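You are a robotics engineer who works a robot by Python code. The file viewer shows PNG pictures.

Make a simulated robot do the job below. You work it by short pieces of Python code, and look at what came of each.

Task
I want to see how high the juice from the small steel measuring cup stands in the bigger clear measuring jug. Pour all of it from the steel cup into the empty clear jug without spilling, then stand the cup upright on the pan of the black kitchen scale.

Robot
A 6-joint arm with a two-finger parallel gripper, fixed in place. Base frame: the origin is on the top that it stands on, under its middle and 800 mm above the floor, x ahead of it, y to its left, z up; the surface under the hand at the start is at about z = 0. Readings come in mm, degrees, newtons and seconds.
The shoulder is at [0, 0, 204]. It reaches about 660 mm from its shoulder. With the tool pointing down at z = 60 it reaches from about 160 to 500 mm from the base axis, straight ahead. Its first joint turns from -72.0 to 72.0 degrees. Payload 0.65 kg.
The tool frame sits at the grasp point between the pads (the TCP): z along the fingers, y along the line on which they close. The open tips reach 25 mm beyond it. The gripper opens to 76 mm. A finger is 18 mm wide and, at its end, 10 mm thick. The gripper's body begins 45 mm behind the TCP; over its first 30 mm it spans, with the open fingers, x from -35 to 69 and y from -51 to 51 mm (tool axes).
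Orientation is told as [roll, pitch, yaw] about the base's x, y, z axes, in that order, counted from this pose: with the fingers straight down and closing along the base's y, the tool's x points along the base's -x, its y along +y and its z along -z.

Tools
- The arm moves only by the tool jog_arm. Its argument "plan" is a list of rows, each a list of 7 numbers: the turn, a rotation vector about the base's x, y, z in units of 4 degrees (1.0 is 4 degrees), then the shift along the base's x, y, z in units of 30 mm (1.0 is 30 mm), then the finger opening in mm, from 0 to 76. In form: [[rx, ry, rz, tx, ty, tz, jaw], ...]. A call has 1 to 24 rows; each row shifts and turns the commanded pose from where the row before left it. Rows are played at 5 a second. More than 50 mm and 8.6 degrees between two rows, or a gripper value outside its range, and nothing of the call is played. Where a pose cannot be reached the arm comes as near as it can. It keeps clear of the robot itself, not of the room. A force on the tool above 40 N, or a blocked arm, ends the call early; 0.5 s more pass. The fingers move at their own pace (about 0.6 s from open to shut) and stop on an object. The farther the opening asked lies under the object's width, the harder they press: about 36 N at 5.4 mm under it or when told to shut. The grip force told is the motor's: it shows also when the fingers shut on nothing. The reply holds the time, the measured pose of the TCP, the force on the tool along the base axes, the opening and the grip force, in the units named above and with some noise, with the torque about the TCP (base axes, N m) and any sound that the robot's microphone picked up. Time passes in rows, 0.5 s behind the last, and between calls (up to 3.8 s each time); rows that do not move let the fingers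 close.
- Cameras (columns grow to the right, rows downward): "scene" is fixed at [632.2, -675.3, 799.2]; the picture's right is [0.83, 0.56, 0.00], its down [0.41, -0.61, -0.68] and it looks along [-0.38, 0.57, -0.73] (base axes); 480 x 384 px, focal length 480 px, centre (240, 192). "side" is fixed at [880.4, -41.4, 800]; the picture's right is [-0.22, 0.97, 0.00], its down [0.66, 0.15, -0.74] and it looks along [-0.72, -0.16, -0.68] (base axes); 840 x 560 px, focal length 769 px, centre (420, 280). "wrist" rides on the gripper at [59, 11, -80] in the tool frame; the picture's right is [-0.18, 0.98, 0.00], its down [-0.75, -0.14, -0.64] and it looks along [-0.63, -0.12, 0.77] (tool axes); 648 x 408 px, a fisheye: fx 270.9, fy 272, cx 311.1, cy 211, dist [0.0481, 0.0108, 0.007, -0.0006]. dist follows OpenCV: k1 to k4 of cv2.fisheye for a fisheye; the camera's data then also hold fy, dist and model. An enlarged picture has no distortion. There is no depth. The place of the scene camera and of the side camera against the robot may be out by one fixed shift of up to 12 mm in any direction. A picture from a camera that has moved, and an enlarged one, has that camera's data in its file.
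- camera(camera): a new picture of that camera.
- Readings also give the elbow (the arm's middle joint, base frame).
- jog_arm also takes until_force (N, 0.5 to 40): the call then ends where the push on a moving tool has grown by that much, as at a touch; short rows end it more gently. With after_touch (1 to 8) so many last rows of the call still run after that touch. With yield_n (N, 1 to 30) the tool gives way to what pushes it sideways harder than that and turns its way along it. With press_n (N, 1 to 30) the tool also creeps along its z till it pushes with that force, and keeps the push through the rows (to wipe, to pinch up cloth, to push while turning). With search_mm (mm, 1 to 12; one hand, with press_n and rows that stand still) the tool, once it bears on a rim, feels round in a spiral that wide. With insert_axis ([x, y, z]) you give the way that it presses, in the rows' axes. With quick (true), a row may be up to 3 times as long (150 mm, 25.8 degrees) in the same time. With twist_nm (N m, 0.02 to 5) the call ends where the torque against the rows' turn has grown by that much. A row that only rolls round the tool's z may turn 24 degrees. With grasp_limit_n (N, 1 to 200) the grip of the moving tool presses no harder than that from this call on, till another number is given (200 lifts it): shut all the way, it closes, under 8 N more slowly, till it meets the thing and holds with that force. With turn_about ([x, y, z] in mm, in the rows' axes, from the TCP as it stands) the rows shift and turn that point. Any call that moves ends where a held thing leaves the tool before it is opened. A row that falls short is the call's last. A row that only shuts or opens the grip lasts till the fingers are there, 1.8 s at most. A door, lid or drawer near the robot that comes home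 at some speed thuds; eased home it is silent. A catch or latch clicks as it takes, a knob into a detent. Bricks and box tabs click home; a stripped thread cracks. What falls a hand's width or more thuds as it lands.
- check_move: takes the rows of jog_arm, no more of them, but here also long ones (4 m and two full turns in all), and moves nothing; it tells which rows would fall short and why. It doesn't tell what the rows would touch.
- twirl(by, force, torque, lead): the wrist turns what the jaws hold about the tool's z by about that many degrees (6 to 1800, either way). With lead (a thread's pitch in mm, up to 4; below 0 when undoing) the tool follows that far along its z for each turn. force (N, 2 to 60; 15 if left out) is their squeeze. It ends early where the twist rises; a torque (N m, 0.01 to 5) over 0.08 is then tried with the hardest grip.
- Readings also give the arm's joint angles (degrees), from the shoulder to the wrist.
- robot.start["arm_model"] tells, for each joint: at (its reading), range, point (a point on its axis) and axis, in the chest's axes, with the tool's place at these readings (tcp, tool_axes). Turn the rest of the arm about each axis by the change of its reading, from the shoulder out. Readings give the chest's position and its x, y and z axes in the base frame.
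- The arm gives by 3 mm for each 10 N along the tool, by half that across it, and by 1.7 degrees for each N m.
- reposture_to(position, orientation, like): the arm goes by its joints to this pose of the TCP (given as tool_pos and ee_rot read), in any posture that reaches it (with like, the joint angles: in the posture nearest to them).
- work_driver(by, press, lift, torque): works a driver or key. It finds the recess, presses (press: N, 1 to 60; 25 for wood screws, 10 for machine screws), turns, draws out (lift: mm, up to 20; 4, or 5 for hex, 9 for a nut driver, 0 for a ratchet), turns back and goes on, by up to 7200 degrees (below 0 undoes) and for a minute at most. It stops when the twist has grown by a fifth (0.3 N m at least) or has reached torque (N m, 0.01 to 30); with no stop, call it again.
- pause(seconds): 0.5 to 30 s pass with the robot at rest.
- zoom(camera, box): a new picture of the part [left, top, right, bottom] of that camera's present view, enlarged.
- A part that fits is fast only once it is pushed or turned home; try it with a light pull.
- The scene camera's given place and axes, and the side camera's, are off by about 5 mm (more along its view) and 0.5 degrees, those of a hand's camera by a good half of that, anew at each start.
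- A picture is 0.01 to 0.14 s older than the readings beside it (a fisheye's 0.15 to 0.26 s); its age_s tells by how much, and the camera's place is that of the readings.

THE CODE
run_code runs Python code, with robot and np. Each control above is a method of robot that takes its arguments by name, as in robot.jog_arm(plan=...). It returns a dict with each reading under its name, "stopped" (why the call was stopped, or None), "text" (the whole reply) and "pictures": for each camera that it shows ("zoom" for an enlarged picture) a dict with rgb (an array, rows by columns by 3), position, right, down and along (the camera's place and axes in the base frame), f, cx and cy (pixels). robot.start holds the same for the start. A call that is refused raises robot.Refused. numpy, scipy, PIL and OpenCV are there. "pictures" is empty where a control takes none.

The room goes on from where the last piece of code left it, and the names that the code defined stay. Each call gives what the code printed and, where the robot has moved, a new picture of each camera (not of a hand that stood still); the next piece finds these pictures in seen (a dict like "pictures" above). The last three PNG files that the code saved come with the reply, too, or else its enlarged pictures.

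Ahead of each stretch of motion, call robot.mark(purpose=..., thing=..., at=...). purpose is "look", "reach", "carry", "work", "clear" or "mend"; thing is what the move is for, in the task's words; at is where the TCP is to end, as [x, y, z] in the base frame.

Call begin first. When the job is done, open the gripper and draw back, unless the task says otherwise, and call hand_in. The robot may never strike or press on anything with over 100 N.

Request:
begin()

```text
The code runs in /workdir/runs/start0.
time_s: 0.0
tool_pos: [260.0, -27.1, 354.6]
ee_rot: [0.0, 0.0, -0.1]
force: [1.7, 0.6, 0.1]
wrist_torque: [0.01, -0.01, 0.04]
grip_width: 76.0
finger_force: 0.0
joint angles: [6.0, -0.4, 0.0, 54.0, 0.0, 90.0, -6.0]
elbow: [-0.7, -0.1, 403.4]
chest position: [-1.0, -0.5, 203.8]
chest axes: [[1.0, 0.0, 0.0], [0.0, 1.0, 0.0], [0.0, 0.0, 1.0]]
at 0 s; pictures: scene, wrist, side
```

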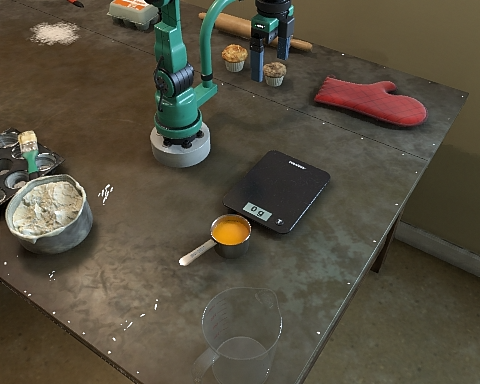

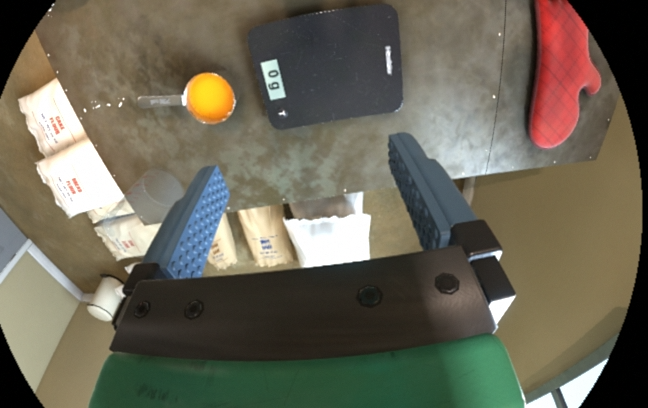

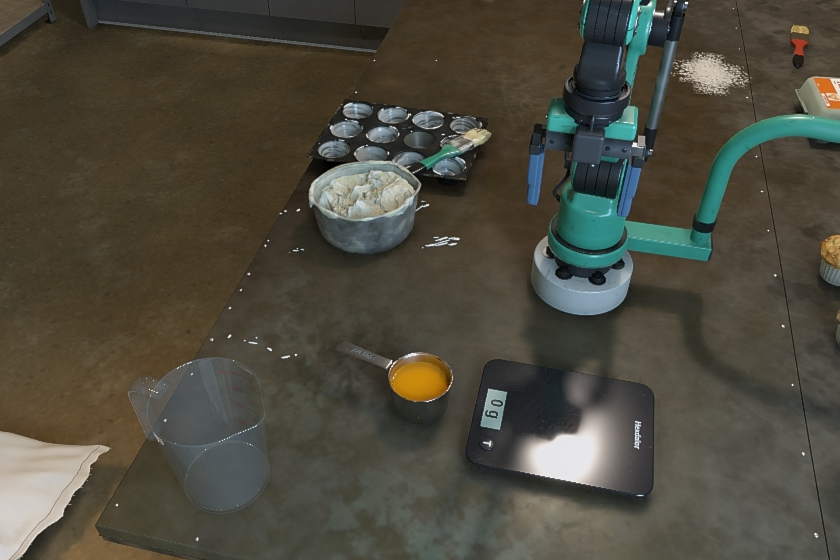

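```python
print(robot.start.keys())
print(robot.start['arm_model'])
for k,v in robot.start['pictures'].items():
    print(k,{a:b for a,b in v.items() if a!='rgb'})
from PIL import Image
z1=robot.zoom(camera='side',box=[325,315,475,435])
z2=robot.zoom(camera='side',box=[105,335,305,525])
z3=robot.zoom(camera='scene',box=[165,195,275,283])
for i,z in enumerate([z1,z2,z3]):
    p=z['pictures']['zoom']; print({a:b for a,b in p.items() if a!='rgb'},p['rgb'].shape)
    Image.fromarray(p['rgb']).save(f'z{i}.png')
```

```text
dict_keys(['stopped', 'text', 'time_s', 'tool_pos', 'ee_rot', 'force', 'wrist_torque', 'grip_width', 'finger_force', 'joint angles', 'elbow', 'chest position', 'chest axes', 'pictures', 'arm_model'])
{'at': [6.02, -0.38, 0.0, 53.95, -0.01, 90.0, -6.02], 'range': [[-69.0, 69.0], [-52.0, 84.0], [0.0, 0.0], [28.0, 167.0], [-164.0, 164.0], [-115.0, 115.0], [-172.0, 172.0]], 'point': [[0.0, 0.0, -104.0], [0.0, 0.0, 0.0], [-0.4, 0.0, 60.0], [-1.3, 0.1, 200.0], [159.5, -16.8, 317.7], [258.9, -27.3, 317.7], [259.0, -27.3, 258.7]], 'axis': [[0.0, 0.0, -1.0], [0.0, 0.0, 0.0], [0.0, 0.0, 0.0], [0.0, 0.0, 0.0], [0.9945, -0.1049, 0.0], [0.1049, 0.9945, -0.0001], [0.0, -0.0001, -1.0]], 'slides': [False, False, False, False, False, False, False], 'tcp': [259.0, -27.3, 151.7], 'tool_axes': [[-1.0, -0.0001, 0.0], [-0.0001, 1.0, -0.0001], [0.0, -0.0001, -1.0]]}
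scene {'position': array([ 632.2, -675.3,  799.2]), 'right': array([0.8302, 0.5575, 0.    ]), 'down': array([ 0.4065, -0.6053, -0.6844]), 'along': array([-0.3816,  0.5682, -0.7291]), 'f': 480.5, 'cx': 240.0, 'cy': 192.0, 'age_s': 0.114}
wrist {'position': array([200.1, -17. , 436. ]), 'right': array([ 1.838e-01,  9.829e-01, -2.000e-04]), 'down': array([ 0.7529, -0.1406,  0.6429]), 'along': array([ 0.6319, -0.1183, -0.7659]), 'f': 270.9, 'cx': 311.1, 'cy': 211.0, 'fy': 272.0, 'dist': array([ 0.0481,  0.0108,  0.007 , -0.0006]), 'model': 'fisheye', 'age_s': 0.224}
side {'position': array([880.4, -41.4, 800. ]), 'right': array([-0.2238,  0.9746,  0.    ]), 'down': array([ 0.6607,  0.1517, -0.7351]), 'along': array([-0.7165, -0.1645, -0.6779]), 'f': 769.3, 'cx': 420.0, 'cy': 280.0, 'age_s': 0.128}
{'position': array([880.4, -41.4, 800. ]), 'right': array([-0.2238,  0.9746,  0.    ]), 'down': array([ 0.6607,  0.1517, -0.7351]), 'along': array([-0.7165, -0.1645, -0.6779]), 'f': 3590.0, 'cx': 513.3, 'cy': -163.3, 'age_s': 0.128} (560, 840, 3)
{'position': array([880.4, -41.4, 800. ]), 'right': array([-0.2238,  0.9746,  0.    ]), 'down': array([ 0.6607,  0.1517, -0.7351]), 'along': array([-0.7165, -0.1645, -0.6779]), 'f': 2267.4, 'cx': 1053.7, 'cy': -162.1, 'age_s': 0.128} (560, 840, 3)
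{'position': array([ 632.2, -675.3,  799.2]), 'right': array([0.8302, 0.5575, 0.    ]), 'down': array([ 0.4065, -0.6053, -0.6844]), 'along': array([-0.3816,  0.5682, -0.7291]), 'f': 2096.6, 'cx': 327.3, 'cy': -13.1, 'age_s': 0.114} (384, 480, 3)
at 0 s; pictures: z0.png, z1.png, z2.png
```

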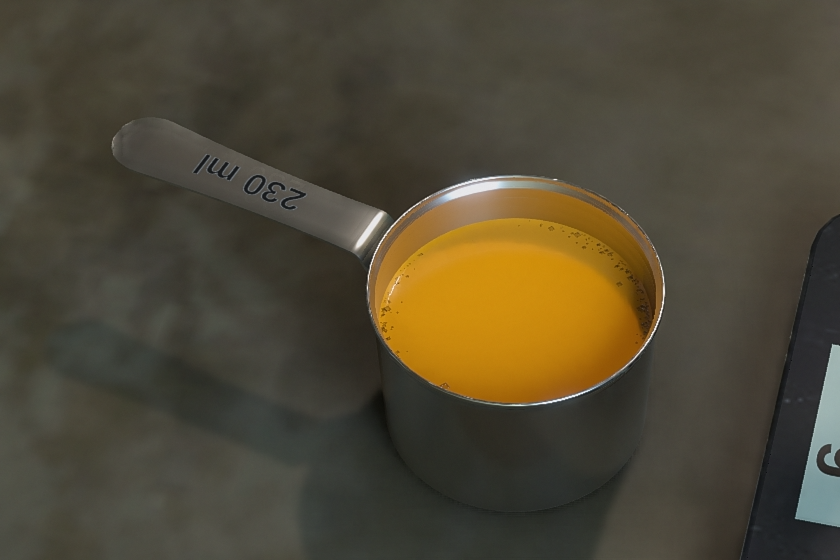

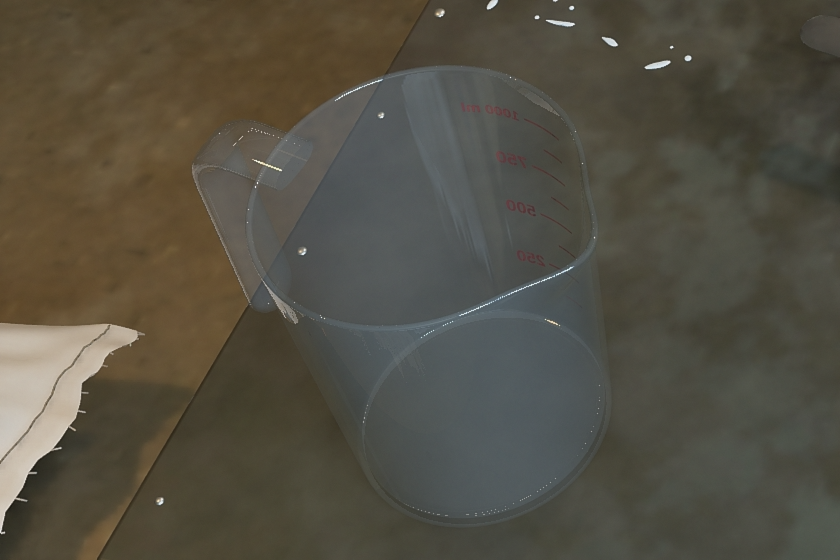

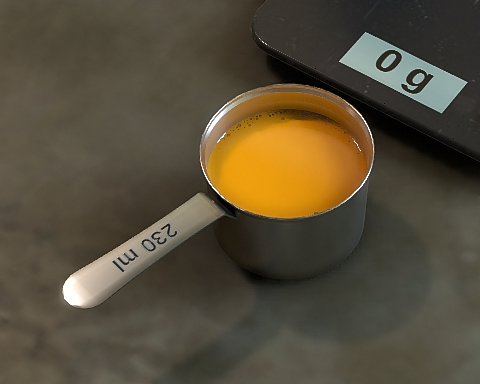

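```python
Z={'cup_side':z1['pictures']['zoom'],'jug_side':z2['pictures']['zoom'],'cup_scene':z3['pictures']['zoom']}
def zz(name,cam,box,save=True):
    p=robot.zoom(camera=cam,box=box)['pictures']['zoom']; Z[name]=p
    print(name,{a:b for a,b in p.items() if a!='rgb'},p['rgb'].shape)
    if save: Image.fromarray(p['rgb']).save(name+'.png')
zz('jug_scene','scene',[175,274,312,384])
zz('scale_side','side',[450,345,675,505])
zz('cup_wrist','wrist',[125,55,255,137])
```

```text
jug_scene {'position': array([ 632.2, -675.3,  799.2]), 'right': array([0.8302, 0.5575, 0.    ]), 'down': array([ 0.4065, -0.6053, -0.6844]), 'along': array([-0.3816,  0.5682, -0.7291]), 'f': 1677.3, 'cx': 227.8, 'cy': -286.3, 'age_s': 0.114} (384, 480, 3)
scale_side {'position': array([880.4, -41.4, 800. ]), 'right': array([-0.2238,  0.9746,  0.    ]), 'down': array([ 0.6607,  0.1517, -0.7351]), 'along': array([-0.7165, -0.1645, -0.6779]), 'f': 2692.5, 'cx': -78.8, 'cy': -227.5, 'age_s': 0.128} (560, 840, 3)
cup_wrist {'position': array([200.1, -17. , 436. ]), 'right': array([ 1.838e-01,  9.829e-01, -2.000e-04]), 'down': array([ 0.7529, -0.1406,  0.6429]), 'along': array([ 0.6319, -0.1183, -0.7659]), 'f': 963.1, 'cx': 853.9, 'cy': 815.8, 'age_s': 0.224} (648, 648, 3)
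at 0 s; pictures: jug_scene.png, scale_side.png, cup_wrist.png
```

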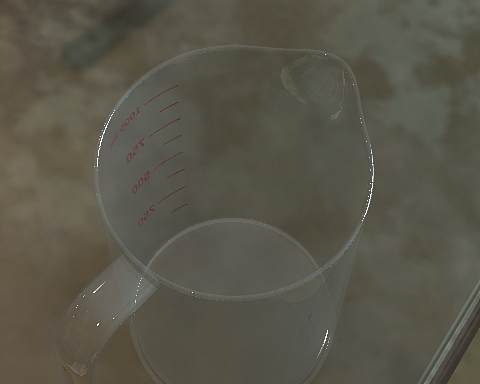

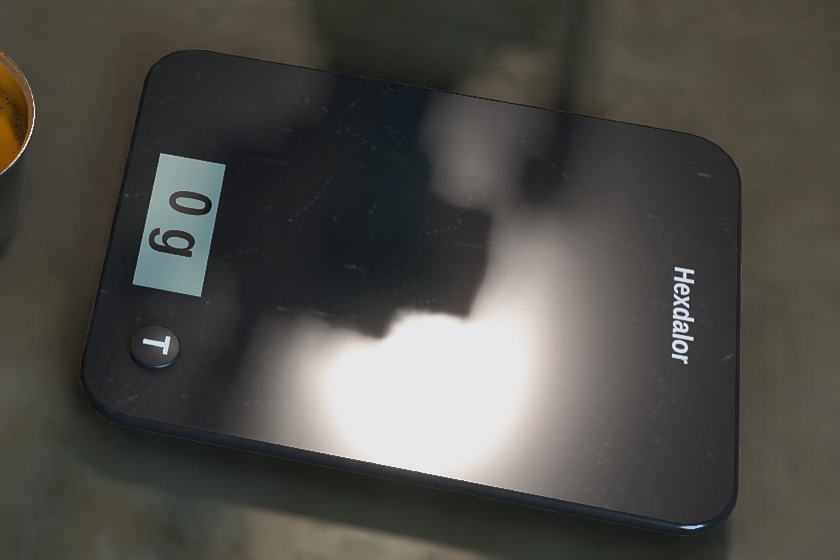

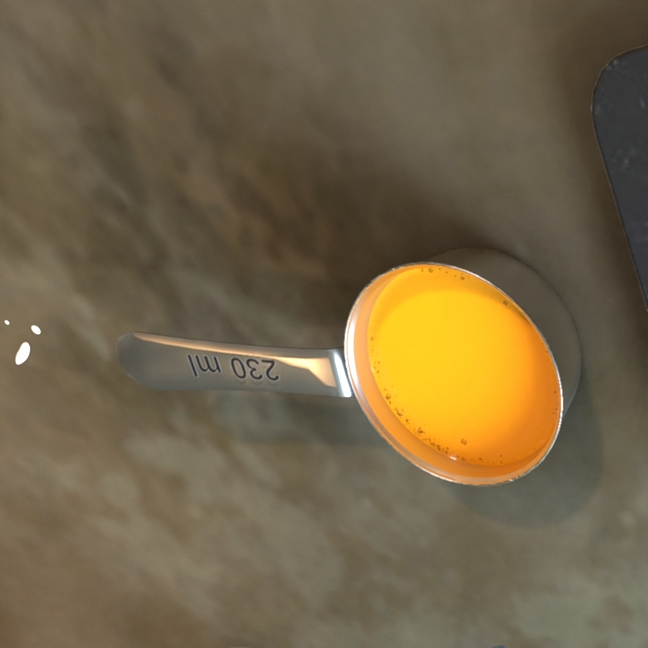

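```python
zz('scale_scene','scene',[215,140,340,240])
zz('grip_side','side',[470,30,740,230])
zz('grip_scene','scene',[210,0,330,96])
```

```text
scale_scene {'position': array([ 632.2, -675.3,  799.2]), 'right': array([0.8302, 0.5575, 0.    ]), 'down': array([ 0.4065, -0.6053, -0.6844]), 'along': array([-0.3816,  0.5682, -0.7291]), 'f': 1845.0, 'cx': 96.0, 'cy': 199.7, 'age_s': 0.114} (384, 480, 3)
grip_side {'position': array([880.4, -41.4, 800. ]), 'right': array([-0.2238,  0.9746,  0.    ]), 'down': array([ 0.6607,  0.1517, -0.7351]), 'along': array([-0.7165, -0.1645, -0.6779]), 'f': 2154.0, 'cx': -98.0, 'cy': 700.0, 'age_s': 0.128} (560, 840, 3)
grip_scene {'position': array([ 632.2, -675.3,  799.2]), 'right': array([0.8302, 0.5575, 0.    ]), 'down': array([ 0.4065, -0.6053, -0.6844]), 'along': array([-0.3816,  0.5682, -0.7291]), 'f': 1921.9, 'cx': 120.0, 'cy': 768.0, 'age_s': 0.114} (384, 480, 3)
at 0 s; pictures: scale_scene.png, grip_side.png, grip_scene.png
```

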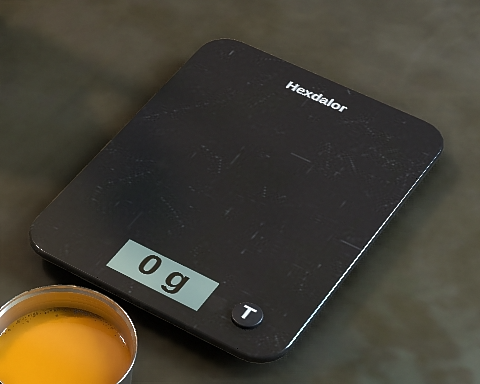

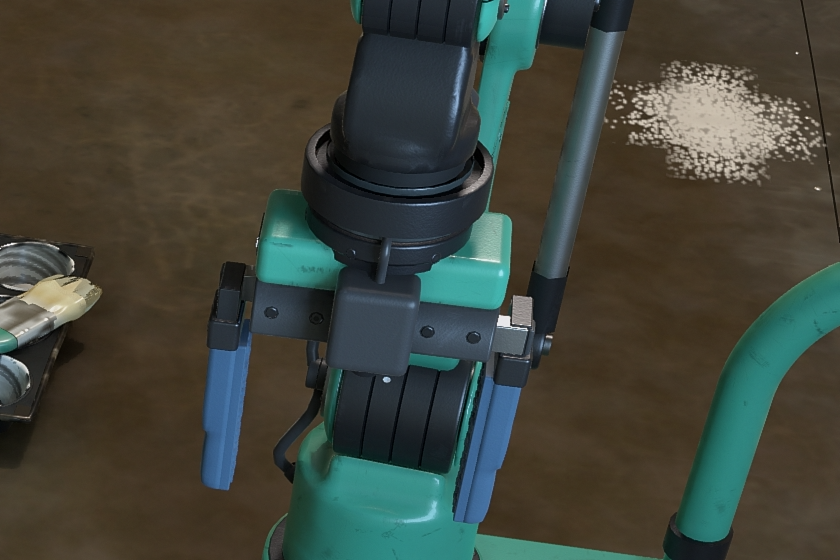

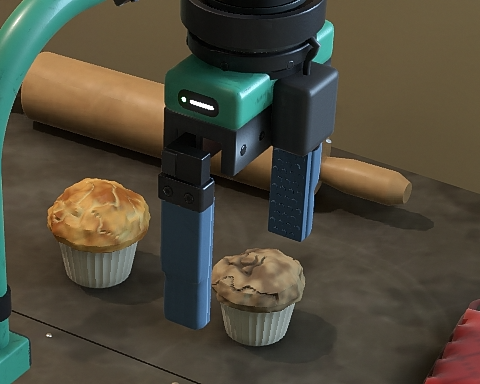

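```python
from scipy.optimize import least_squares
from scipy.spatial.transform import Rotation as Rot
import cv2
def ray(p,uv):
    d=p['along']+p['right']*(uv[0]-p['cx'])/p['f']+p['down']*(uv[1]-p['cy'])/p['f']
    return np.array(p['position'],float),d/np.linalg.norm(d)
def proj(p,X):
    X=np.atleast_2d(X)-p['position']; z=X@p['along']
    return np.stack([p['cx']+p['f']*(X@p['right'])/z,p['cy']+p['f']*(X@p['down'])/z],1)
def onz(p,uv,z):
    o,d=ray(p,uv); return o+d*(z-o[2])/d[2]
def tri(*obs):
    A=np.zeros((3,3));b=np.zeros(3);R=[]
    for n,uv in obs:
        o,d=ray(Z[n],uv);M=np.eye(3)-np.outer(d,d);A+=M;b+=M@o;R.append((o,M))
    X=np.linalg.solve(A,b); return X.round(1),[round(np.linalg.norm(M@(X-o)),1) for o,M in R]
def circ(P):
    P=np.array(P)[:,:2];A=np.c_[2*P,np.ones(len(P))];s=np.linalg.lstsq(A,(P**2).sum(1),rcond=None)[0]
    r=np.sqrt(s[2]+s[0]**2+s[1]**2); return s[:2].round(1),round(r,1),round(np.std(np.linalg.norm(P-s[:2],axis=1)),2)
rim={'cup_side':[(367,290),(395,220),(450,186),(515,175),(580,187),(640,228),(665,290),(640,352),(580,393),(515,406),(450,394),(390,350)],
'cup_scene':[(200,150),(215,115),(250,91),(290,84),(335,95),(365,122),(375,152),(360,190),(325,213),(285,220),(240,209),(210,182)],
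'cup_wrist':[(344,345),(358,293),(390,268),(425,262),(470,272),(520,308),(553,360),(563,410),(550,453),(520,478),(485,486),(440,477),(395,447),(360,400)]}
for z in (45,50,55,60,65,70):
    print(z,[circ([onz(Z[n],uv,z) for uv in rim[n]]) for n in rim])
print('handle tip',tri(('cup_side',(113,137)),('cup_scene',(68,301)),('cup_wrist',(118,358))))
print('handle bend a',tri(('cup_side',(384,212)),('cup_scene',(200,193)),('cup_wrist',(335,349))))
print('handle bend b',tri(('cup_side',(355,251)),('cup_scene',(226,213)),('cup_wrist',(345,396))))
print('T',tri(('scale_side',(155,345)),('scale_scene',(247,313))))
for a,b in [((160,153),(129,239)),((226,165),(129,239))][:0]:pass
print('disp',tri(('scale_side',(160,153)),('scale_scene',(106,264))),tri(('scale_side',(226,165)),('scale_scene',(129,239))),tri(('scale_side',(201,297)),('scale_scene',(220,283))),tri(('scale_side',(132,284)),('scale_scene',(197,311))))
print('finger tips',tri(('grip_side',(216,489)),('grip_scene',(200,328))),tri(('grip_side',(467,522)),('grip_scene',(305,240))))
jr={'jug_side':[(248,225),(258,178),(290,130),(340,94),(390,74),(450,66),(510,77),(555,103),(260,270),(295,308),(340,325),(390,329)],
'jug_scene':[(96,170),(105,128),(135,88),(180,57),(225,46),(374,180),(362,228),(325,270),(280,292),(230,300),(180,291),(135,262),(105,215)]}
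for z in (120,130,140,150,160,170):
    print(z,[circ([onz(Z[n],uv,z) for uv in jr[n]]) for n in jr])
jb={'jug_side':[(363,430),(380,378),(430,332),(500,312),(560,324),(600,360),(610,405),(590,465),(540,508),(470,527),(410,513),(375,478)],
'jug_scene':[(132,320),(145,272),(185,231),(230,218),(280,230),(320,270),(333,315),(322,360),(145,365)]}
for z in (-5,0,5,10):
    print(z,[circ([onz(Z[n],uv,z) for uv in jb[n]]) for n in jb])
```

```text
45 [(array([ 258.9, -183.6]), np.float64(40.7), np.float64(0.26)), (array([ 279.7, -183.2]), np.float64(39.9), np.float64(0.25)), (array([ 280.3, -187.8]), np.float64(40.4), np.float64(0.5))]
50 [(array([ 263. , -182.6]), np.float64(40.5), np.float64(0.26)), (array([ 282. , -186.4]), np.float64(39.7), np.float64(0.25)), (array([ 279.3, -185.7]), np.float64(39.9), np.float64(0.49))]
55 [(array([ 267.1, -181.7]), np.float64(40.2), np.float64(0.25)), (array([ 284.4, -189.7]), np.float64(39.4), np.float64(0.25)), (array([ 278.3, -183.5]), np.float64(39.4), np.float64(0.48))]
60 [(array([ 271.2, -180.8]), np.float64(39.9), np.float64(0.25)), (array([ 286.7, -193. ]), np.float64(39.1), np.float64(0.24)), (array([ 277.2, -181.3]), np.float64(38.9), np.float64(0.48))]
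65 [(array([ 275.4, -179.8]), np.float64(39.6), np.float64(0.25)), (array([ 289. , -196.2]), np.float64(38.9), np.float64(0.24)), (array([ 276.2, -179.1]), np.float64(38.4), np.float64(0.47))]
70 [(array([ 279.5, -178.9]), np.float64(39.4), np.float64(0.25)), (array([ 291.4, -199.5]), np.float64(38.6), np.float64(0.24)), (array([ 275.2, -176.9]), np.float64(37.8), np.float64(0.46))]
handle tip (array([ 246.7, -304.7,   53.6]), [np.float64(6.8), np.float64(6.0), np.float64(1.5)])
handle bend a (array([ 258.2, -224.4,   53.2]), [np.float64(8.3), np.float64(7.3), np.float64(2.1)])
handle bend b (array([ 274.5, -228.2,   54.6]), [np.float64(8.1), np.float64(7.5), np.float64(1.4)])
T (array([333.5, -88.1,  21.4]), [np.float64(7.6), np.float64(7.6)])
disp (array([ 248.5, -100. ,   19.9]), [np.float64(7.9), np.float64(7.9)]) (array([247.9, -75.7,  18.6]), [np.float64(8.2), np.float64(8.2)]) (array([308.8, -75.8,  19.3]), [np.float64(8.0), np.float64(8.0)]) (array([ 308.8, -100.4,   19.4]), [np.float64(8.0), np.float64(8.0)])
finger tips (array([265.1, -71.6, 333. ]), [np.float64(7.4), np.float64(7.4)]) (array([266.4,  15.1, 333.2]), [np.float64(8.4), np.float64(8.4)])
120 [(array([ 407.5, -397. ]), np.float64(62.6), np.float64(0.32)), (array([ 432.9, -372.5]), np.float64(61.4), np.float64(0.43))]
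130 [(array([ 414.5, -391.8]), np.float64(61.7), np.float64(0.32)), (array([ 435.8, -377. ]), np.float64(60.5), np.float64(0.42))]
140 [(array([ 421.4, -386.6]), np.float64(60.7), np.float64(0.32)), (array([ 438.7, -381.4]), np.float64(59.6), np.float64(0.42))]
150 [(array([ 428.4, -381.4]), np.float64(59.8), np.float64(0.31)), (array([ 441.7, -385.9]), np.float64(58.7), np.float64(0.41))]
160 [(array([ 435.3, -376.1]), np.float64(58.9), np.float64(0.31)), (array([ 444.6, -390.3]), np.float64(57.8), np.float64(0.41))]
170 [(array([ 442.3, -370.9]), np.float64(58.0), np.float64(0.3)), (array([ 447.5, -394.8]), np.float64(56.9), np.float64(0.4))]
-5 [(array([ 422. , -385.1]), np.float64(50.6), np.float64(0.71)), (array([ 438.8, -383.1]), np.float64(49.3), np.float64(0.37))]
0 [(array([ 424.9, -382.9]), np.float64(50.3), np.float64(0.71)), (array([ 440. , -384.9]), np.float64(49.0), np.float64(0.36))]
5 [(array([ 427.7, -380.8]), np.float64(49.9), np.float64(0.7)), (array([ 441.2, -386.7]), np.float64(48.7), np.float64(0.36))]
10 [(array([ 430.6, -378.7]), np.float64(49.6), np.float64(0.7)), (array([ 442.4, -388.5]), np.float64(48.4), np.float64(0.36))]
at 0 s; pictures: none, as the robot has not moved
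```

```python
zz('base_side','side',[505,220,665,326])
zz('base_scene','scene',[135,105,225,177])
zz('scale_wrist','wrist',[235,0,415,140])
```

```text
base_side {'position': array([880.4, -41.4, 800. ]), 'right': array([-0.2238,  0.9746,  0.    ]), 'down': array([ 0.6607,  0.1517, -0.7351]), 'along': array([-0.7165, -0.1645, -0.6779]), 'f': 4038.8, 'cx': -446.2, 'cy': 316.8, 'age_s': 0.128} (560, 840, 3)
base_scene {'position': array([ 632.2, -675.3,  799.2]), 'right': array([0.8302, 0.5575, 0.    ]), 'down': array([ 0.4065, -0.6053, -0.6844]), 'along': array([-0.3816,  0.5682, -0.7291]), 'f': 2562.5, 'cx': 560.0, 'cy': 464.0, 'age_s': 0.114} (384, 480, 3)
scale_wrist {'position': array([200.1, -17. , 436. ]), 'right': array([ 1.838e-01,  9.829e-01, -2.000e-04]), 'down': array([ 0.7529, -0.1406,  0.6429]), 'along': array([ 0.6319, -0.1183, -0.7659]), 'f': 777.3, 'cx': 270.0, 'cy': 809.5, 'age_s': 0.224} (648, 648, 3)
at 0 s; pictures: base_side.png, base_scene.png, scale_wrist.png
```

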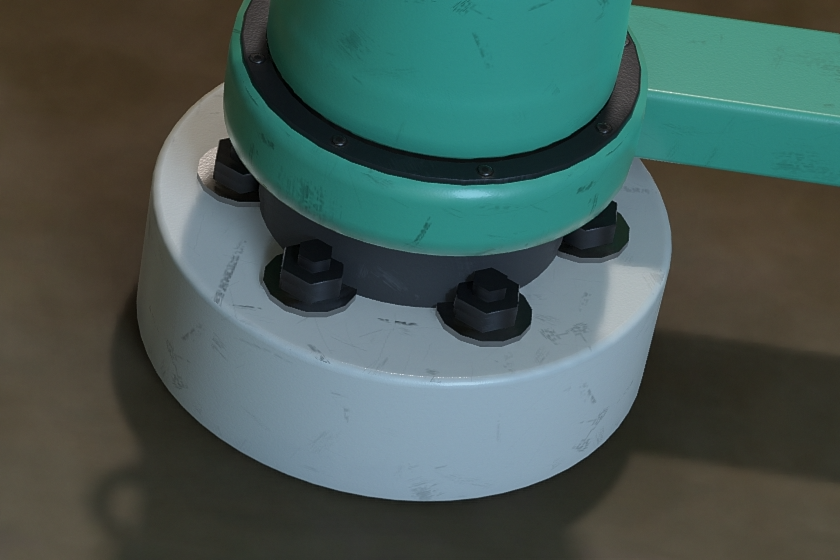

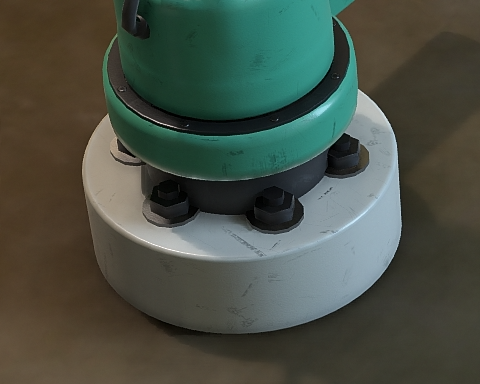

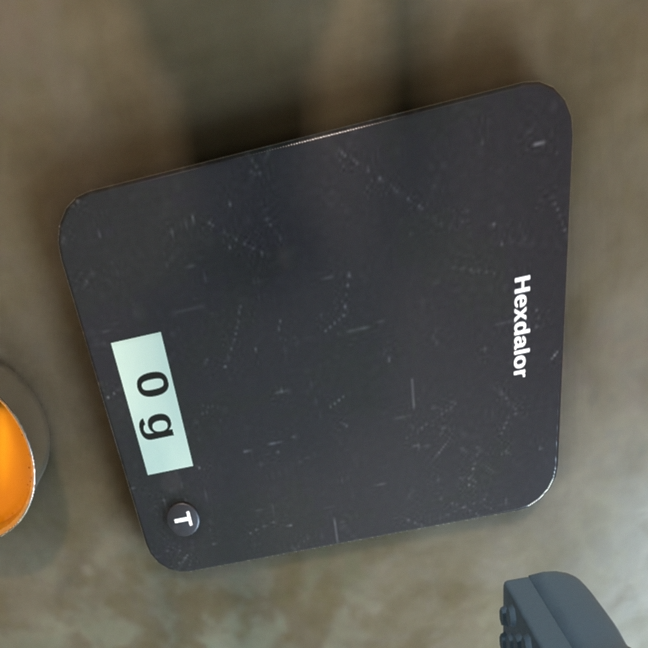

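```python
zz('tips_side','side',[510,135,660,235])
zz('tips_scene','scene',[232,25,312,89])
zz('jug_wrist','wrist',[110,155,200,235])
```

```text
tips_side {'position': array([880.4, -41.4, 800. ]), 'right': array([-0.2238,  0.9746,  0.    ]), 'down': array([ 0.6607,  0.1517, -0.7351]), 'along': array([-0.7165, -0.1645, -0.6779]), 'f': 4308.0, 'cx': -504.0, 'cy': 812.0, 'age_s': 0.128} (560, 840, 3)
tips_scene {'position': array([ 632.2, -675.3,  799.2]), 'right': array([0.8302, 0.5575, 0.    ]), 'down': array([ 0.4065, -0.6053, -0.6844]), 'along': array([-0.3816,  0.5682, -0.7291]), 'f': 2882.8, 'cx': 48.0, 'cy': 1002.0, 'age_s': 0.114} (384, 480, 3)
jug_wrist {'position': array([200.1, -17. , 436. ]), 'right': array([ 1.838e-01,  9.829e-01, -2.000e-04]), 'down': array([ 0.7529, -0.1406,  0.6429]), 'along': array([ 0.6319, -0.1183, -0.7659]), 'f': 1405.4, 'cx': 1253.8, 'cy': 424.0, 'age_s': 0.224} (648, 648, 3)
at 0 s; pictures: tips_side.png, tips_scene.png, jug_wrist.png
```

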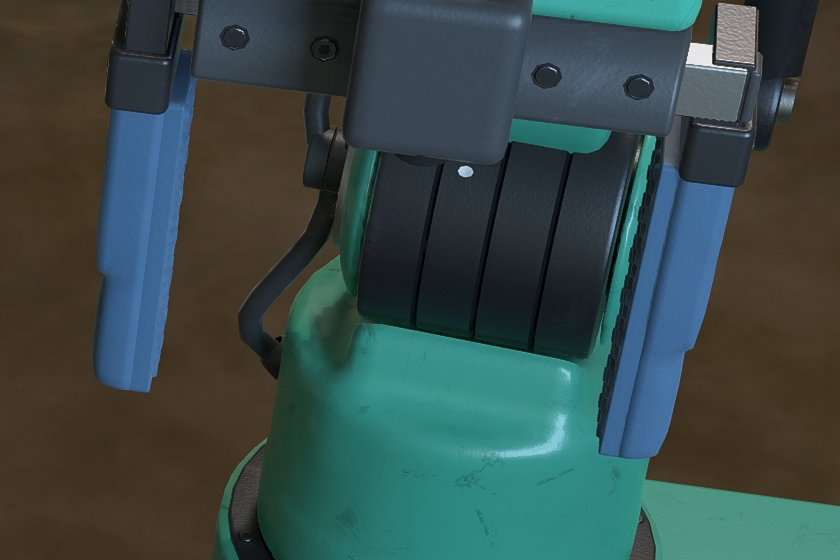

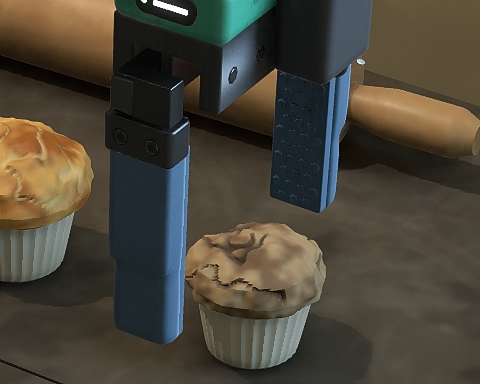

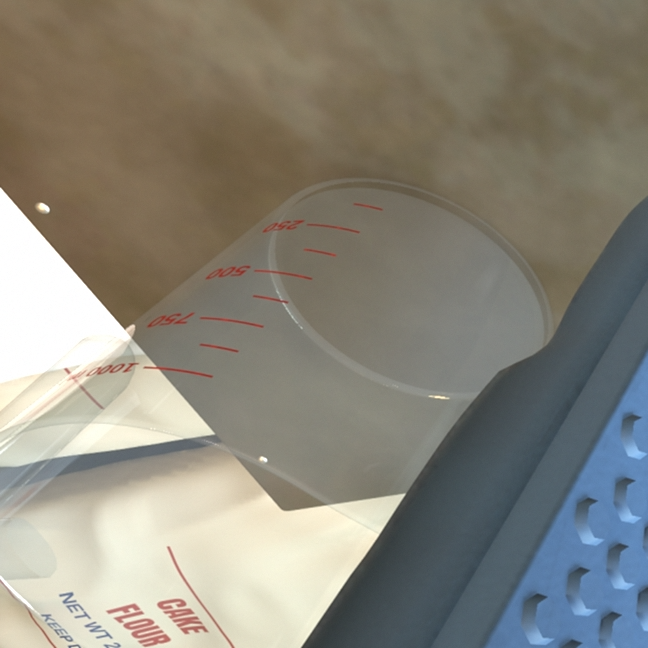

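```python
camof=lambda n:n.split('_')[-1]
def corr(p,c):
    q=dict(p);R=Rot.from_rotvec(np.radians(c[3:6])).as_matrix()
    q['position']=p['position']+c[:3]
    for k in('right','down','along'):q[k]=R@p[k]
    return q
pts={
'd1':[('scale_side',(160,153)),('scale_scene',(106,264)),('scale_wrist',(110.5,342.5))],
'd2':[('scale_side',(226,165)),('scale_scene',(129,239)),('scale_wrist',(161,332))],
'd3':[('scale_side',(201,297)),('scale_scene',(220,283)),('scale_wrist',(193,466))],
'd4':[('scale_side',(132,284)),('scale_scene',(197,311)),('scale_wrist',(147,475))],
'T':[('scale_side',(155,345)),('scale_scene',(247,313)),('scale_wrist',(182,520))],
'H':[('scale_side',(684,273)),('scale_scene',(292,87)),('scale_wrist',(522,282))],
'r':[('scale_side',(680,360)),('scale_scene',(343,109)),('scale_wrist',(519,373))],
'ha':[('cup_side',(384,212)),('cup_scene',(200,193)),('cup_wrist',(333,349))],
'hb':[('cup_side',(355,251)),('cup_scene',(226,213)),('cup_wrist',(343,396))],
'h3':[('cup_side',(274,191)),('cup_scene',(159,238)),('cup_wrist',(255,369))],
'hl':[('cup_side',(201,163)),('cup_scene',(118,267)),('cup_wrist',(191,364))],
'htip':[('cup_side',(113,137)),('cup_scene',(68,302)),('cup_wrist',(118,358))],
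'b1':[('base_side',(314,249)),('base_scene',(273,194))],
'b2':[('base_side',(489,278)),('base_scene',(346,139))],
's1':[('tips_side',(234,37)),('tips_scene',(234,75))],
's2':[('tips_side',(324,48)),('tips_scene',(262,53))],
'scr1':[('jug_side',(160,501)),('jug_wrist',(263,460))],
'scr2':[('jug_side',(302,251)),('jug_wrist',(42,208))],
'm1000a':[('jug_side',(524,119)),('jug_scene',(144,104)),('jug_wrist',(144,367))],
'm1000b':[('jug_side',(558,140)),('jug_scene',(178,85)),('jug_wrist',(212,376))],
'm500a':[('jug_side',(541,214)),('jug_scene',(153,170)),('jug_wrist',(254,271))],
'm500b':[('jug_side',(573,233)),('jug_scene',(183,152)),('jug_wrist',(312,278))],
}
circles={'cuprim':rim,'jugrim':jr,
'jugbot':{**jb,'jug_wrist':[(290,200),(320,183),(360,178),(420,188),(480,220),(530,268),(552,320)]},
'basebot':{'base_side':[(142,340),(170,393),(230,448),(300,482),(370,498),(440,501),(510,491),(570,467),(620,425)],'base_scene':[(100,268),(125,300),(170,324),(235,334),(300,324),(350,302),(390,265)]},
}
known=[('tips_side',(150,391),(269,-27.1-39,329.6)),('tips_side',(601,455),(269,-27.1+39,329.6)),
 ('tips_scene',(320,212),(269,-27.1+39,329.6)),('tips_scene',(271,198),(251,-27.1+39,329.6)),('tips_scene',(183,333),(269,-27.1-39,329.6))]
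names=list(pts)
x0=np.r_[np.zeros(21),np.concatenate([tri(*pts[k])[0] for k in names]),[277,-185,55,39.5],[433,-385,145,59],[433,-385,0,50],[0,0,0,70]]
def unpack(x):
    C={'side':x[0:6].copy(),'scene':x[6:12].copy(),'wrist':x[12:18].copy()}
    C['side'][:3]+=x[18:21];C['scene'][:3]+=x[18:21]
    P=x[21:21+3*len(names)].reshape(-1,3);K=x[21+3*len(names):].reshape(-1,4)
    return C,P,K
def res(x):
    C,P,K=unpack(x);Q={n:corr(Z[n],C[camof(n)]) for n in Z};r=[]
    r+=list(x[0:3]/4)+list(x[3:6]/.4)+list(x[6:9]/4)+list(x[9:12]/.4)+list(x[12:15]/2)+list(x[15:18]/.25)+list(x[18:21]/6)
    for k,X in zip(names,P):
        for n,uv in pts[k]: r+=list((proj(Q[n],X)[0]-uv)/(3 if k in('htip','ha','hb') else 1.5))
    for n,uv,X in known: r+=list((proj(Q[n],np.array(X))[0]-uv)/6)
    for (k,o),c in zip(circles.items(),K):
        for n in o:
            for uv in o[n]: r.append((np.linalg.norm(onz(Q[n],uv,c[2])[:2]-c[:2])-c[3])/(1 if k=='jugbot' else .5))
    r+=list(K[3,:3]/.5); r.append((K[2,2]-2)/2)
    r+=list((K[1,:2]-K[2,:2])/1)
    r+=list((P[[0,1,2,3,5,6],2]-P[[0,1,2,3,5,6],2].mean())/.5)
    return np.array(r)
s=least_squares(res,x0,loss='soft_l1')
C,P,K=unpack(s.x);np.set_printoptions(suppress=True,precision=2)
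print(C,s.cost,len(s.fun),np.abs(s.fun).max(),s.fun[:21])
for k,X in zip(names,P):print(k,X)
for k,c in zip(circles,K):print(k,c)
Q={n:corr(Z[n],C[camof(n)]) for n in Z}
```

```text
{'side': array([  2.08,   0.06, -10.52,   0.04,  -0.13,   0.14]), 'scene': array([ 1.53,  1.64, -6.32,  0.47,  0.33,  0.23]), 'wrist': array([-0.55,  3.72, -0.26,  0.07,  0.02, -0.13])} 33.79010230559338 270 2.2957108086302846 [ 0.15 -0.16 -0.89  0.09 -0.32  0.34  0.01  0.24  0.16  1.18  0.82  0.58
 -0.27  1.86 -0.13  0.29  0.09 -0.54  0.25  0.12 -1.16]
d1 [250.62 -98.15  17.7 ]
d2 [250.78 -73.95  17.64]
d3 [310.92 -73.88  17.72]
d4 [310.89 -98.26  17.69]
T [335.83 -86.07  20.13]
H [262.47  89.9   17.58]
r [299.32  89.43  17.44]
ha [ 258.9  -222.02   49.19]
hb [ 275.09 -225.9    50.5 ]
h3 [ 259.59 -253.12   50.76]
hl [ 253.79 -275.69   50.35]
htip [ 247.45 -302.84   48.2 ]
b1 [ 40.75 -24.97  58.14]
b2 [45.72 21.7  61.38]
s1 [277.53 -59.77 409.78]
s2 [277.5  -45.37 409.77]
scr1 [ 501.25 -486.89   -0.12]
scr2 [ 378.46 -488.76   -0.36]
m1000a [ 379.5  -365.74  121.32]
m1000b [ 386.15 -349.17  121.16]
m500a [ 383.15 -366.61   67.04]
m500b [ 389.1  -350.7    66.75]
cuprim [ 277.89 -181.02   51.15   39.75]
jugrim [ 437.43 -378.55  144.96   59.11]
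jugbot [ 436.57 -378.51    0.43   49.19]
basebot [ 0.4  -0.05 -0.23 72.01]
at 0 s; pictures: none, as the robot has not moved
```

```python
bot={'cup_side':[(398,455),(425,484),(465,504),(515,512),(570,503),(615,478),(638,450)],'cup_scene':[(222,245),(245,268),(290,280),(330,271),(358,245)],'cup_wrist':[(450,250),(475,248),(510,258),(545,287),(572,330),(581,370)]}
for z in (0,2,4):print(z,[circ([onz(Q[n],uv,z) for uv in bot[n]]) for n in bot],[np.mean([np.linalg.norm(onz(Q[n],uv,z)[:2]-K[0,:2]) for uv in bot[n]]).round(1) for n in bot])
ju={'cup_side':[(381,310),(395,275),(430,242),(470,224),(515,217),(570,226),(620,255),(648,295)],'cup_scene':[(210,160),(225,133),(255,115),(290,110),(325,117),(355,139)],'cup_wrist':[(375,300),(368,340),(378,390),(405,430),(450,457),(490,466),(525,458)]}
for z in (32,34,36,38,40):print('juice',z,[circ([onz(Q[n],uv,z) for uv in ju[n]]) for n in ju])
for n,L in {'cup_side':[(384,212),(300,178),(230,150),(170,120),(145,117),(122,126),(111,146),(118,163),(140,173),(200,193),(280,223),(355,251),(396,219),(368,268)],'cup_wrist':[(333,349),(270,346),(200,340),(140,333),(120,340),(118,360),(130,379),(155,389),(200,390),(270,392),(343,396)]}.items():
    print(n);print(np.array([onz(Q[n],uv,50) for uv in L]))
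print('scale',np.array([onz(Q['scale_side'],uv,17.6) for uv in [(200,50),(690,133),(741,190),(737,490),(680,527),(125,418),(82,370),(146,80)]]))
print('jug spout',[onz(Q['jug_side'],uv,145) for uv in[(596,240),(585,260)]],onz(Q['jug_scene'],(340,57),145),'handle',onz(Q['jug_side'],(210,145),135))
zz('h1_side','side',[335,325,435,392])
zz('h2_scene','scene',[175,208,255,272])
zz('h3_wrist','wrist',[130,75,200,125])
```

```text
0 [(array([ 276.5, -181. ]), np.float64(37.0), np.float64(0.07)), (array([ 278.6, -180.8]), np.float64(35.3), np.float64(0.09)), (array([ 279.7, -184.6]), np.float64(38.2), np.float64(0.33))] [np.float64(36.0), np.float64(35.4), np.float64(35.2)]
2 [(array([ 278. , -180.7]), np.float64(36.9), np.float64(0.07)), (array([ 279.5, -182. ]), np.float64(35.2), np.float64(0.09)), (array([ 279.3, -183.8]), np.float64(38.0), np.float64(0.33))] [np.float64(37.1), np.float64(36.4), np.float64(35.6)]
4 [(array([ 279.5, -180.3]), np.float64(36.8), np.float64(0.07)), (array([ 280.4, -183.2]), np.float64(35.1), np.float64(0.09)), (array([ 279., -183.]), np.float64(37.8), np.float64(0.33))] [np.float64(38.2), np.float64(37.5), np.float64(36.1)]
juice 32 [(array([ 273.9, -181.6]), np.float64(37.0), np.float64(0.09)), (array([ 275.2, -178.1]), np.float64(36.6), np.float64(0.19)), (array([ 279. , -183.8]), np.float64(37.3), np.float64(0.44))]
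juice 34 [(array([ 275.5, -181.2]), np.float64(36.9), np.float64(0.09)), (array([ 276.2, -179.4]), np.float64(36.5), np.float64(0.19)), (array([ 278.6, -183. ]), np.float64(37.1), np.float64(0.44))]
juice 36 [(array([ 277.1, -180.9]), np.float64(36.8), np.float64(0.09)), (array([ 277.1, -180.7]), np.float64(36.4), np.float64(0.19)), (array([ 278.2, -182.1]), np.float64(36.9), np.float64(0.43))]
juice 38 [(array([ 278.7, -180.5]), np.float64(36.7), np.float64(0.09)), (array([ 278., -182.]), np.float64(36.3), np.float64(0.19)), (array([ 277.8, -181.3]), np.float64(36.7), np.float64(0.43))]
juice 40 [(array([ 280.3, -180.1]), np.float64(36.6), np.float64(0.09)), (array([ 279. , -183.3]), np.float64(36.2), np.float64(0.19)), (array([ 277.5, -180.4]), np.float64(36.5), np.float64(0.43))]
cup_side
[[ 259.39 -222.01   50.  ]
 [ 252.65 -247.61   50.  ]
 [ 247.06 -269.28   50.  ]
 [ 240.02 -288.78   50.  ]
 [ 240.51 -295.93   50.  ]
 [ 245.22 -301.15   50.  ]
 [ 253.09 -301.84   50.  ]
 [ 258.69 -298.03   50.  ]
 [ 260.84 -291.     50.  ]
 [ 264.13 -272.81   50.  ]
 [ 269.6  -248.52   50.  ]
 [ 274.61 -226.12   50.  ]
 [ 261.09 -218.2    50.  ]
 [ 279.59 -221.19   50.  ]]
cup_wrist
[[ 258.86 -221.08   50.  ]
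 [ 253.57 -243.47   50.  ]
 [ 246.88 -267.69   50.  ]
 [ 240.63 -287.9    50.  ]
 [ 241.38 -296.7    50.  ]
 [ 247.39 -302.04   50.  ]
 [ 254.22 -302.06   50.  ]
 [ 259.21 -295.09   50.  ]
 [ 262.73 -278.49   50.  ]
 [ 268.36 -252.71   50.  ]
 [ 274.89 -226.12   50.  ]]
scale [[ 197.89  -91.48   17.6 ]
 [ 197.18   90.6    17.6 ]
 [ 220.06  109.14   17.6 ]
 [ 347.29  108.92   17.6 ]
 [ 365.5    91.07   17.6 ]
 [ 365.44  -91.13   17.6 ]
 [ 349.91 -108.67   17.6 ]
 [ 217.26 -108.97   17.6 ]]
jug spout [array([ 443.47, -308.08,  145.  ]), array([ 452.43, -308.63,  145.  ])] [ 446.35 -307.84  145.  ] handle [ 428.12 -467.63  135.  ]
h1_side {'position': array([880.4, -41.4, 800. ]), 'right': array([-0.22,  0.97,  0.  ]), 'down': array([ 0.66,  0.15, -0.74]), 'along': array([-0.72, -0.16, -0.68]), 'f': 6429.9, 'cx': 712.5, 'cy': -376.1, 'age_s': 0.128} (560, 840, 3)
h2_scene {'position': array([ 632.2, -675.3,  799.2]), 'right': array([0.83, 0.56, 0.  ]), 'down': array([ 0.41, -0.61, -0.68]), 'along': array([-0.38,  0.57, -0.73]), 'f': 2882.8, 'cx': 390.0, 'cy': -96.0, 'age_s': 0.114} (384, 480, 3)
h3_wrist {'position': array([200.1, -17. , 436. ]), 'right': array([ 0.18,  0.98, -0.  ]), 'down': array([ 0.75, -0.14,  0.64]), 'along': array([ 0.63, -0.12, -0.77]), 'f': 1669.1, 'cx': 1389.1, 'cy': 1128.8, 'age_s': 0.224} (648, 648, 3)
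at 0 s; pictures: h1_side.png, h2_scene.png, h3_wrist.png
```

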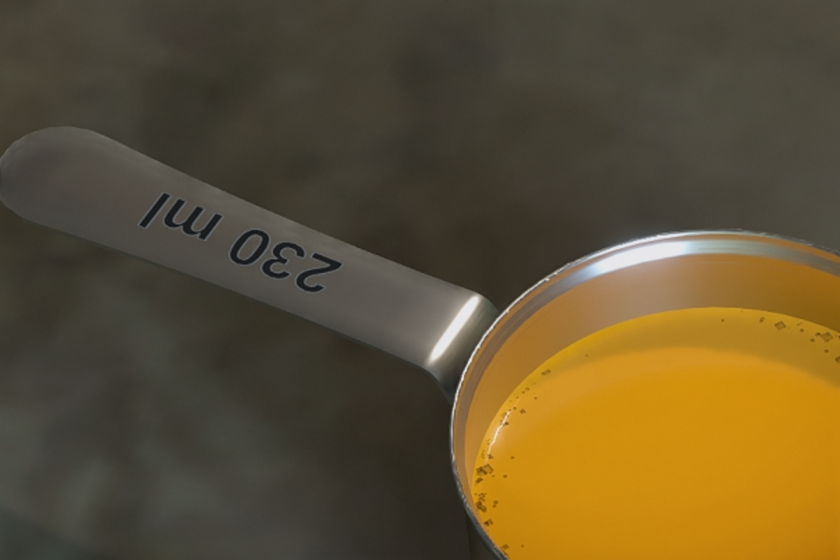

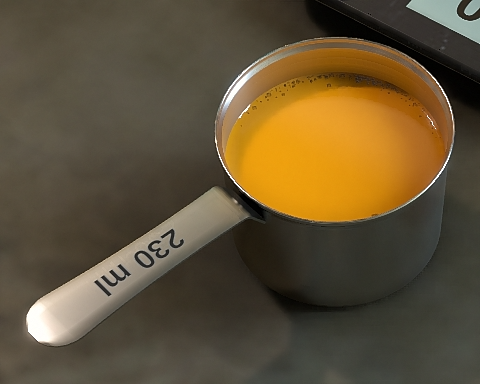

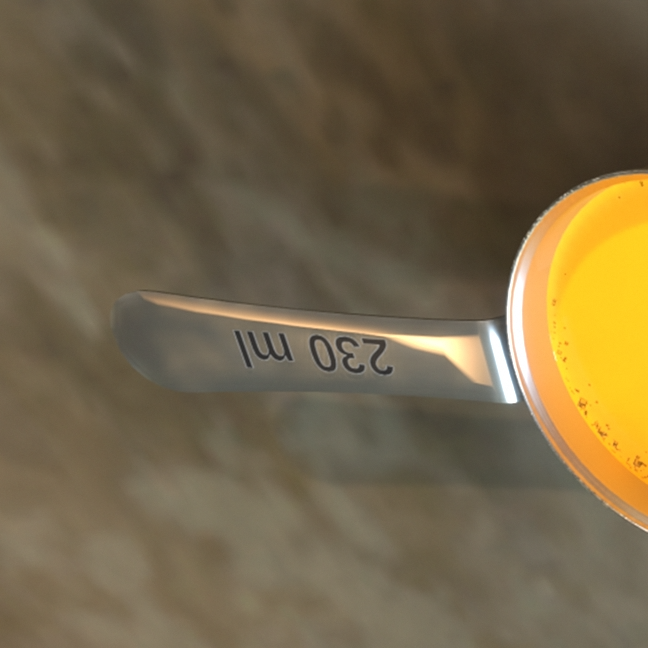

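```python
Q={n:corr(Z[n],C[camof(n)]) for n in Z}
S={k:corr(robot.start['pictures'][k],C[k]) for k in('side','scene')}
print('bowl',onz(S['side'],(364,190),85),onz(S['side'],(420,190),85),onz(S['side'],(364,222),85))
Rz=lambda a:Rot.from_euler('z',a,degrees=True).as_matrix()
Ry=lambda a:Rot.from_euler('y',a,degrees=True).as_matrix()
Rx=lambda a:Rot.from_euler('x',a,degrees=True).as_matrix()
R0=np.diag([-1.,1,-1])
CUP=np.array([277.9,-181.0,0]); JUG=np.array([437.2,-378.5,145.]); 
hm=np.array([[266.9,-223.8],[261.0,-248.1],[255.2,-272.1],[250.1,-290.7]])
print('handle az',np.degrees(np.arctan2(*(CUP[:2]-hm)[:,::-1].T)))
AZ0=75.8; AL=35.
# cup frame: origin at base centre, x from handle to cup, z up
Rct=Ry(-AL)@R0
dz=Rct[:,2]; print(dz,Rct[:,0])
pct=np.array([-58.,0,50.])-dz*9
def tool(Rc,pc): return Rc@Rct, pc+Rc@pct
def ik(R,p):
    w=p-166*R[:,2]-[0,0,204]; az=np.degrees(np.arctan2(w[1],w[0])); r=np.hypot(*w[:2])-100; D=np.hypot(r,w[2])
    if D>400: return None
    b=np.degrees(np.arccos(D/400)); e=90-np.degrees(np.arctan2(w[2],r))
    M=Rz(-az)@R@(Ry(-90)@R0).T
    a=Rot.from_matrix(M).as_euler('XYX',degrees=True)
    return np.r_[-az,e-b,e+b,a].round(1)
p0=np.array([259.1,-27.4,355.6]); print(ik(R0,p0))
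Rg,pg=tool(Rz(AZ0),CUP); print('grasp',pg,ik(Rg,pg),'pre',ik(Rg,pg-50*Rg[:,2]),ik(Rg,pg+[0,0,60]))
def rows(poses,Rs,ps,jaw):
    out=[]
    for i,(R,p) in enumerate(poses):
        j=jaw[i] if hasattr(jaw,'__len__') else jaw
        out.append([float(v) for v in np.r_[np.degrees(Rot.from_matrix(R@Rs.T).as_rotvec())/4,(p-ps)/30,j]]);Rs,ps=R,p
    return out
LIP=np.array([0,-39.7,51.2])
def pourpose(az,th,s,h,back=0):
    Rc=Rz(az)@Rx(th); lip=JUG+Rz(az)@np.array([-back,-s,h]); return Rc,lip-Rc@LIP
for az in(-20,-30,-40):
    for th,h in((0,65),(30,50),(60,35),(90,20),(125,20)):
        print(az,th,ik(*tool(*pourpose(az,th,0,h))))
for az in (40,50,60,76):print('place',az,ik(*tool(Rz(az),np.array([281,10,17.6]))))
seq=[(Rg,pg+[0,0,60]),(Rg,pg),(Rg,pg+[0,0,160])]+[tool(*pourpose(-30,th,0,h)) for th,h in((0,65),(30,50),(60,35),(90,20),(125,20),(0,65))]+[tool(Rz(55),np.array([281,10,100])),tool(Rz(55),np.array([281,10,17.6]))]
print(robot.check_move(plan=rows(seq,R0,p0,40))['text'])
```

```text
bowl [ -37.67 -343.47   85.  ] [ -57.22 -259.35   85.  ] [  38.37 -321.49   85.  ]
handle az [75.59 75.86 76.01 75.78]
[ 0.57  0.   -0.82] [-0.82  0.   -0.57]
[ 6.  -0.4 54.   0.  90.  -6. ]
grasp [ 262.41 -242.23   57.37] [  54.5   53.1  130.8   28.1  111.8 -124.7] pre [  57.4   50.8  118.7   27.1  113.1 -127.5] [  54.5   43.   119.    28.1  111.8 -124.7]
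-20 0 [ 43.5  35.8  94.   15.6  58.3 -28. ]
-20 30 [ 52.5  49.7  88.6  42.6  74.7 -28.8]
-20 60 [ 59.   76.9  79.5  65.8  90.1 -18.3]
-20 90 None
-20 125 None
-30 0 [ 39.6  35.4  94.3   6.7  55.6 -11.7]
-30 30 [ 49.6  42.5  93.9  39.2  66.2 -18.5]
-30 60 [ 57.4  55.1  99.5  65.4  79.5 -13.5]
-30 90 [ 61.5  71.9 107.9  90.   86.5  -0. ]
-30 125 [ 61.2  89.6 116.5 118.3  81.8  17.5]
-40 0 [35.8 37.3 93.1 -2.9 55.1  5.1]
-40 30 [46.2 38.2 96.7 33.5 58.3 -6.3]
-40 60 [ 55.   45.7 106.9  63.8  68.2  -8. ]
-40 90 [ 59.8  59.8 119.9  90.   74.8   0. ]
-40 125 [ 59.4  77.3 131.4 119.7  71.5  11.6]
place 40 [ 29.9   7.5 163.1  33.3  78.6 -73.3]
place 50 [ 31.8  12.6 160.3  34.7  85.3 -83.3]
place 60 [ 32.2  17.4 156.8  35.   91.3 -91.8]
place 76 [  30.6   24.9  150.7   33.9   99.4 -103.7]
would fall short: row 8, 9 (row 8: joint 2 at its end (1 is at the shoulder); short by 8.0 mm and 11.0 degrees; another posture of the arm reaches the last pose)
at 0 s; pictures: scene, wrist, side
```

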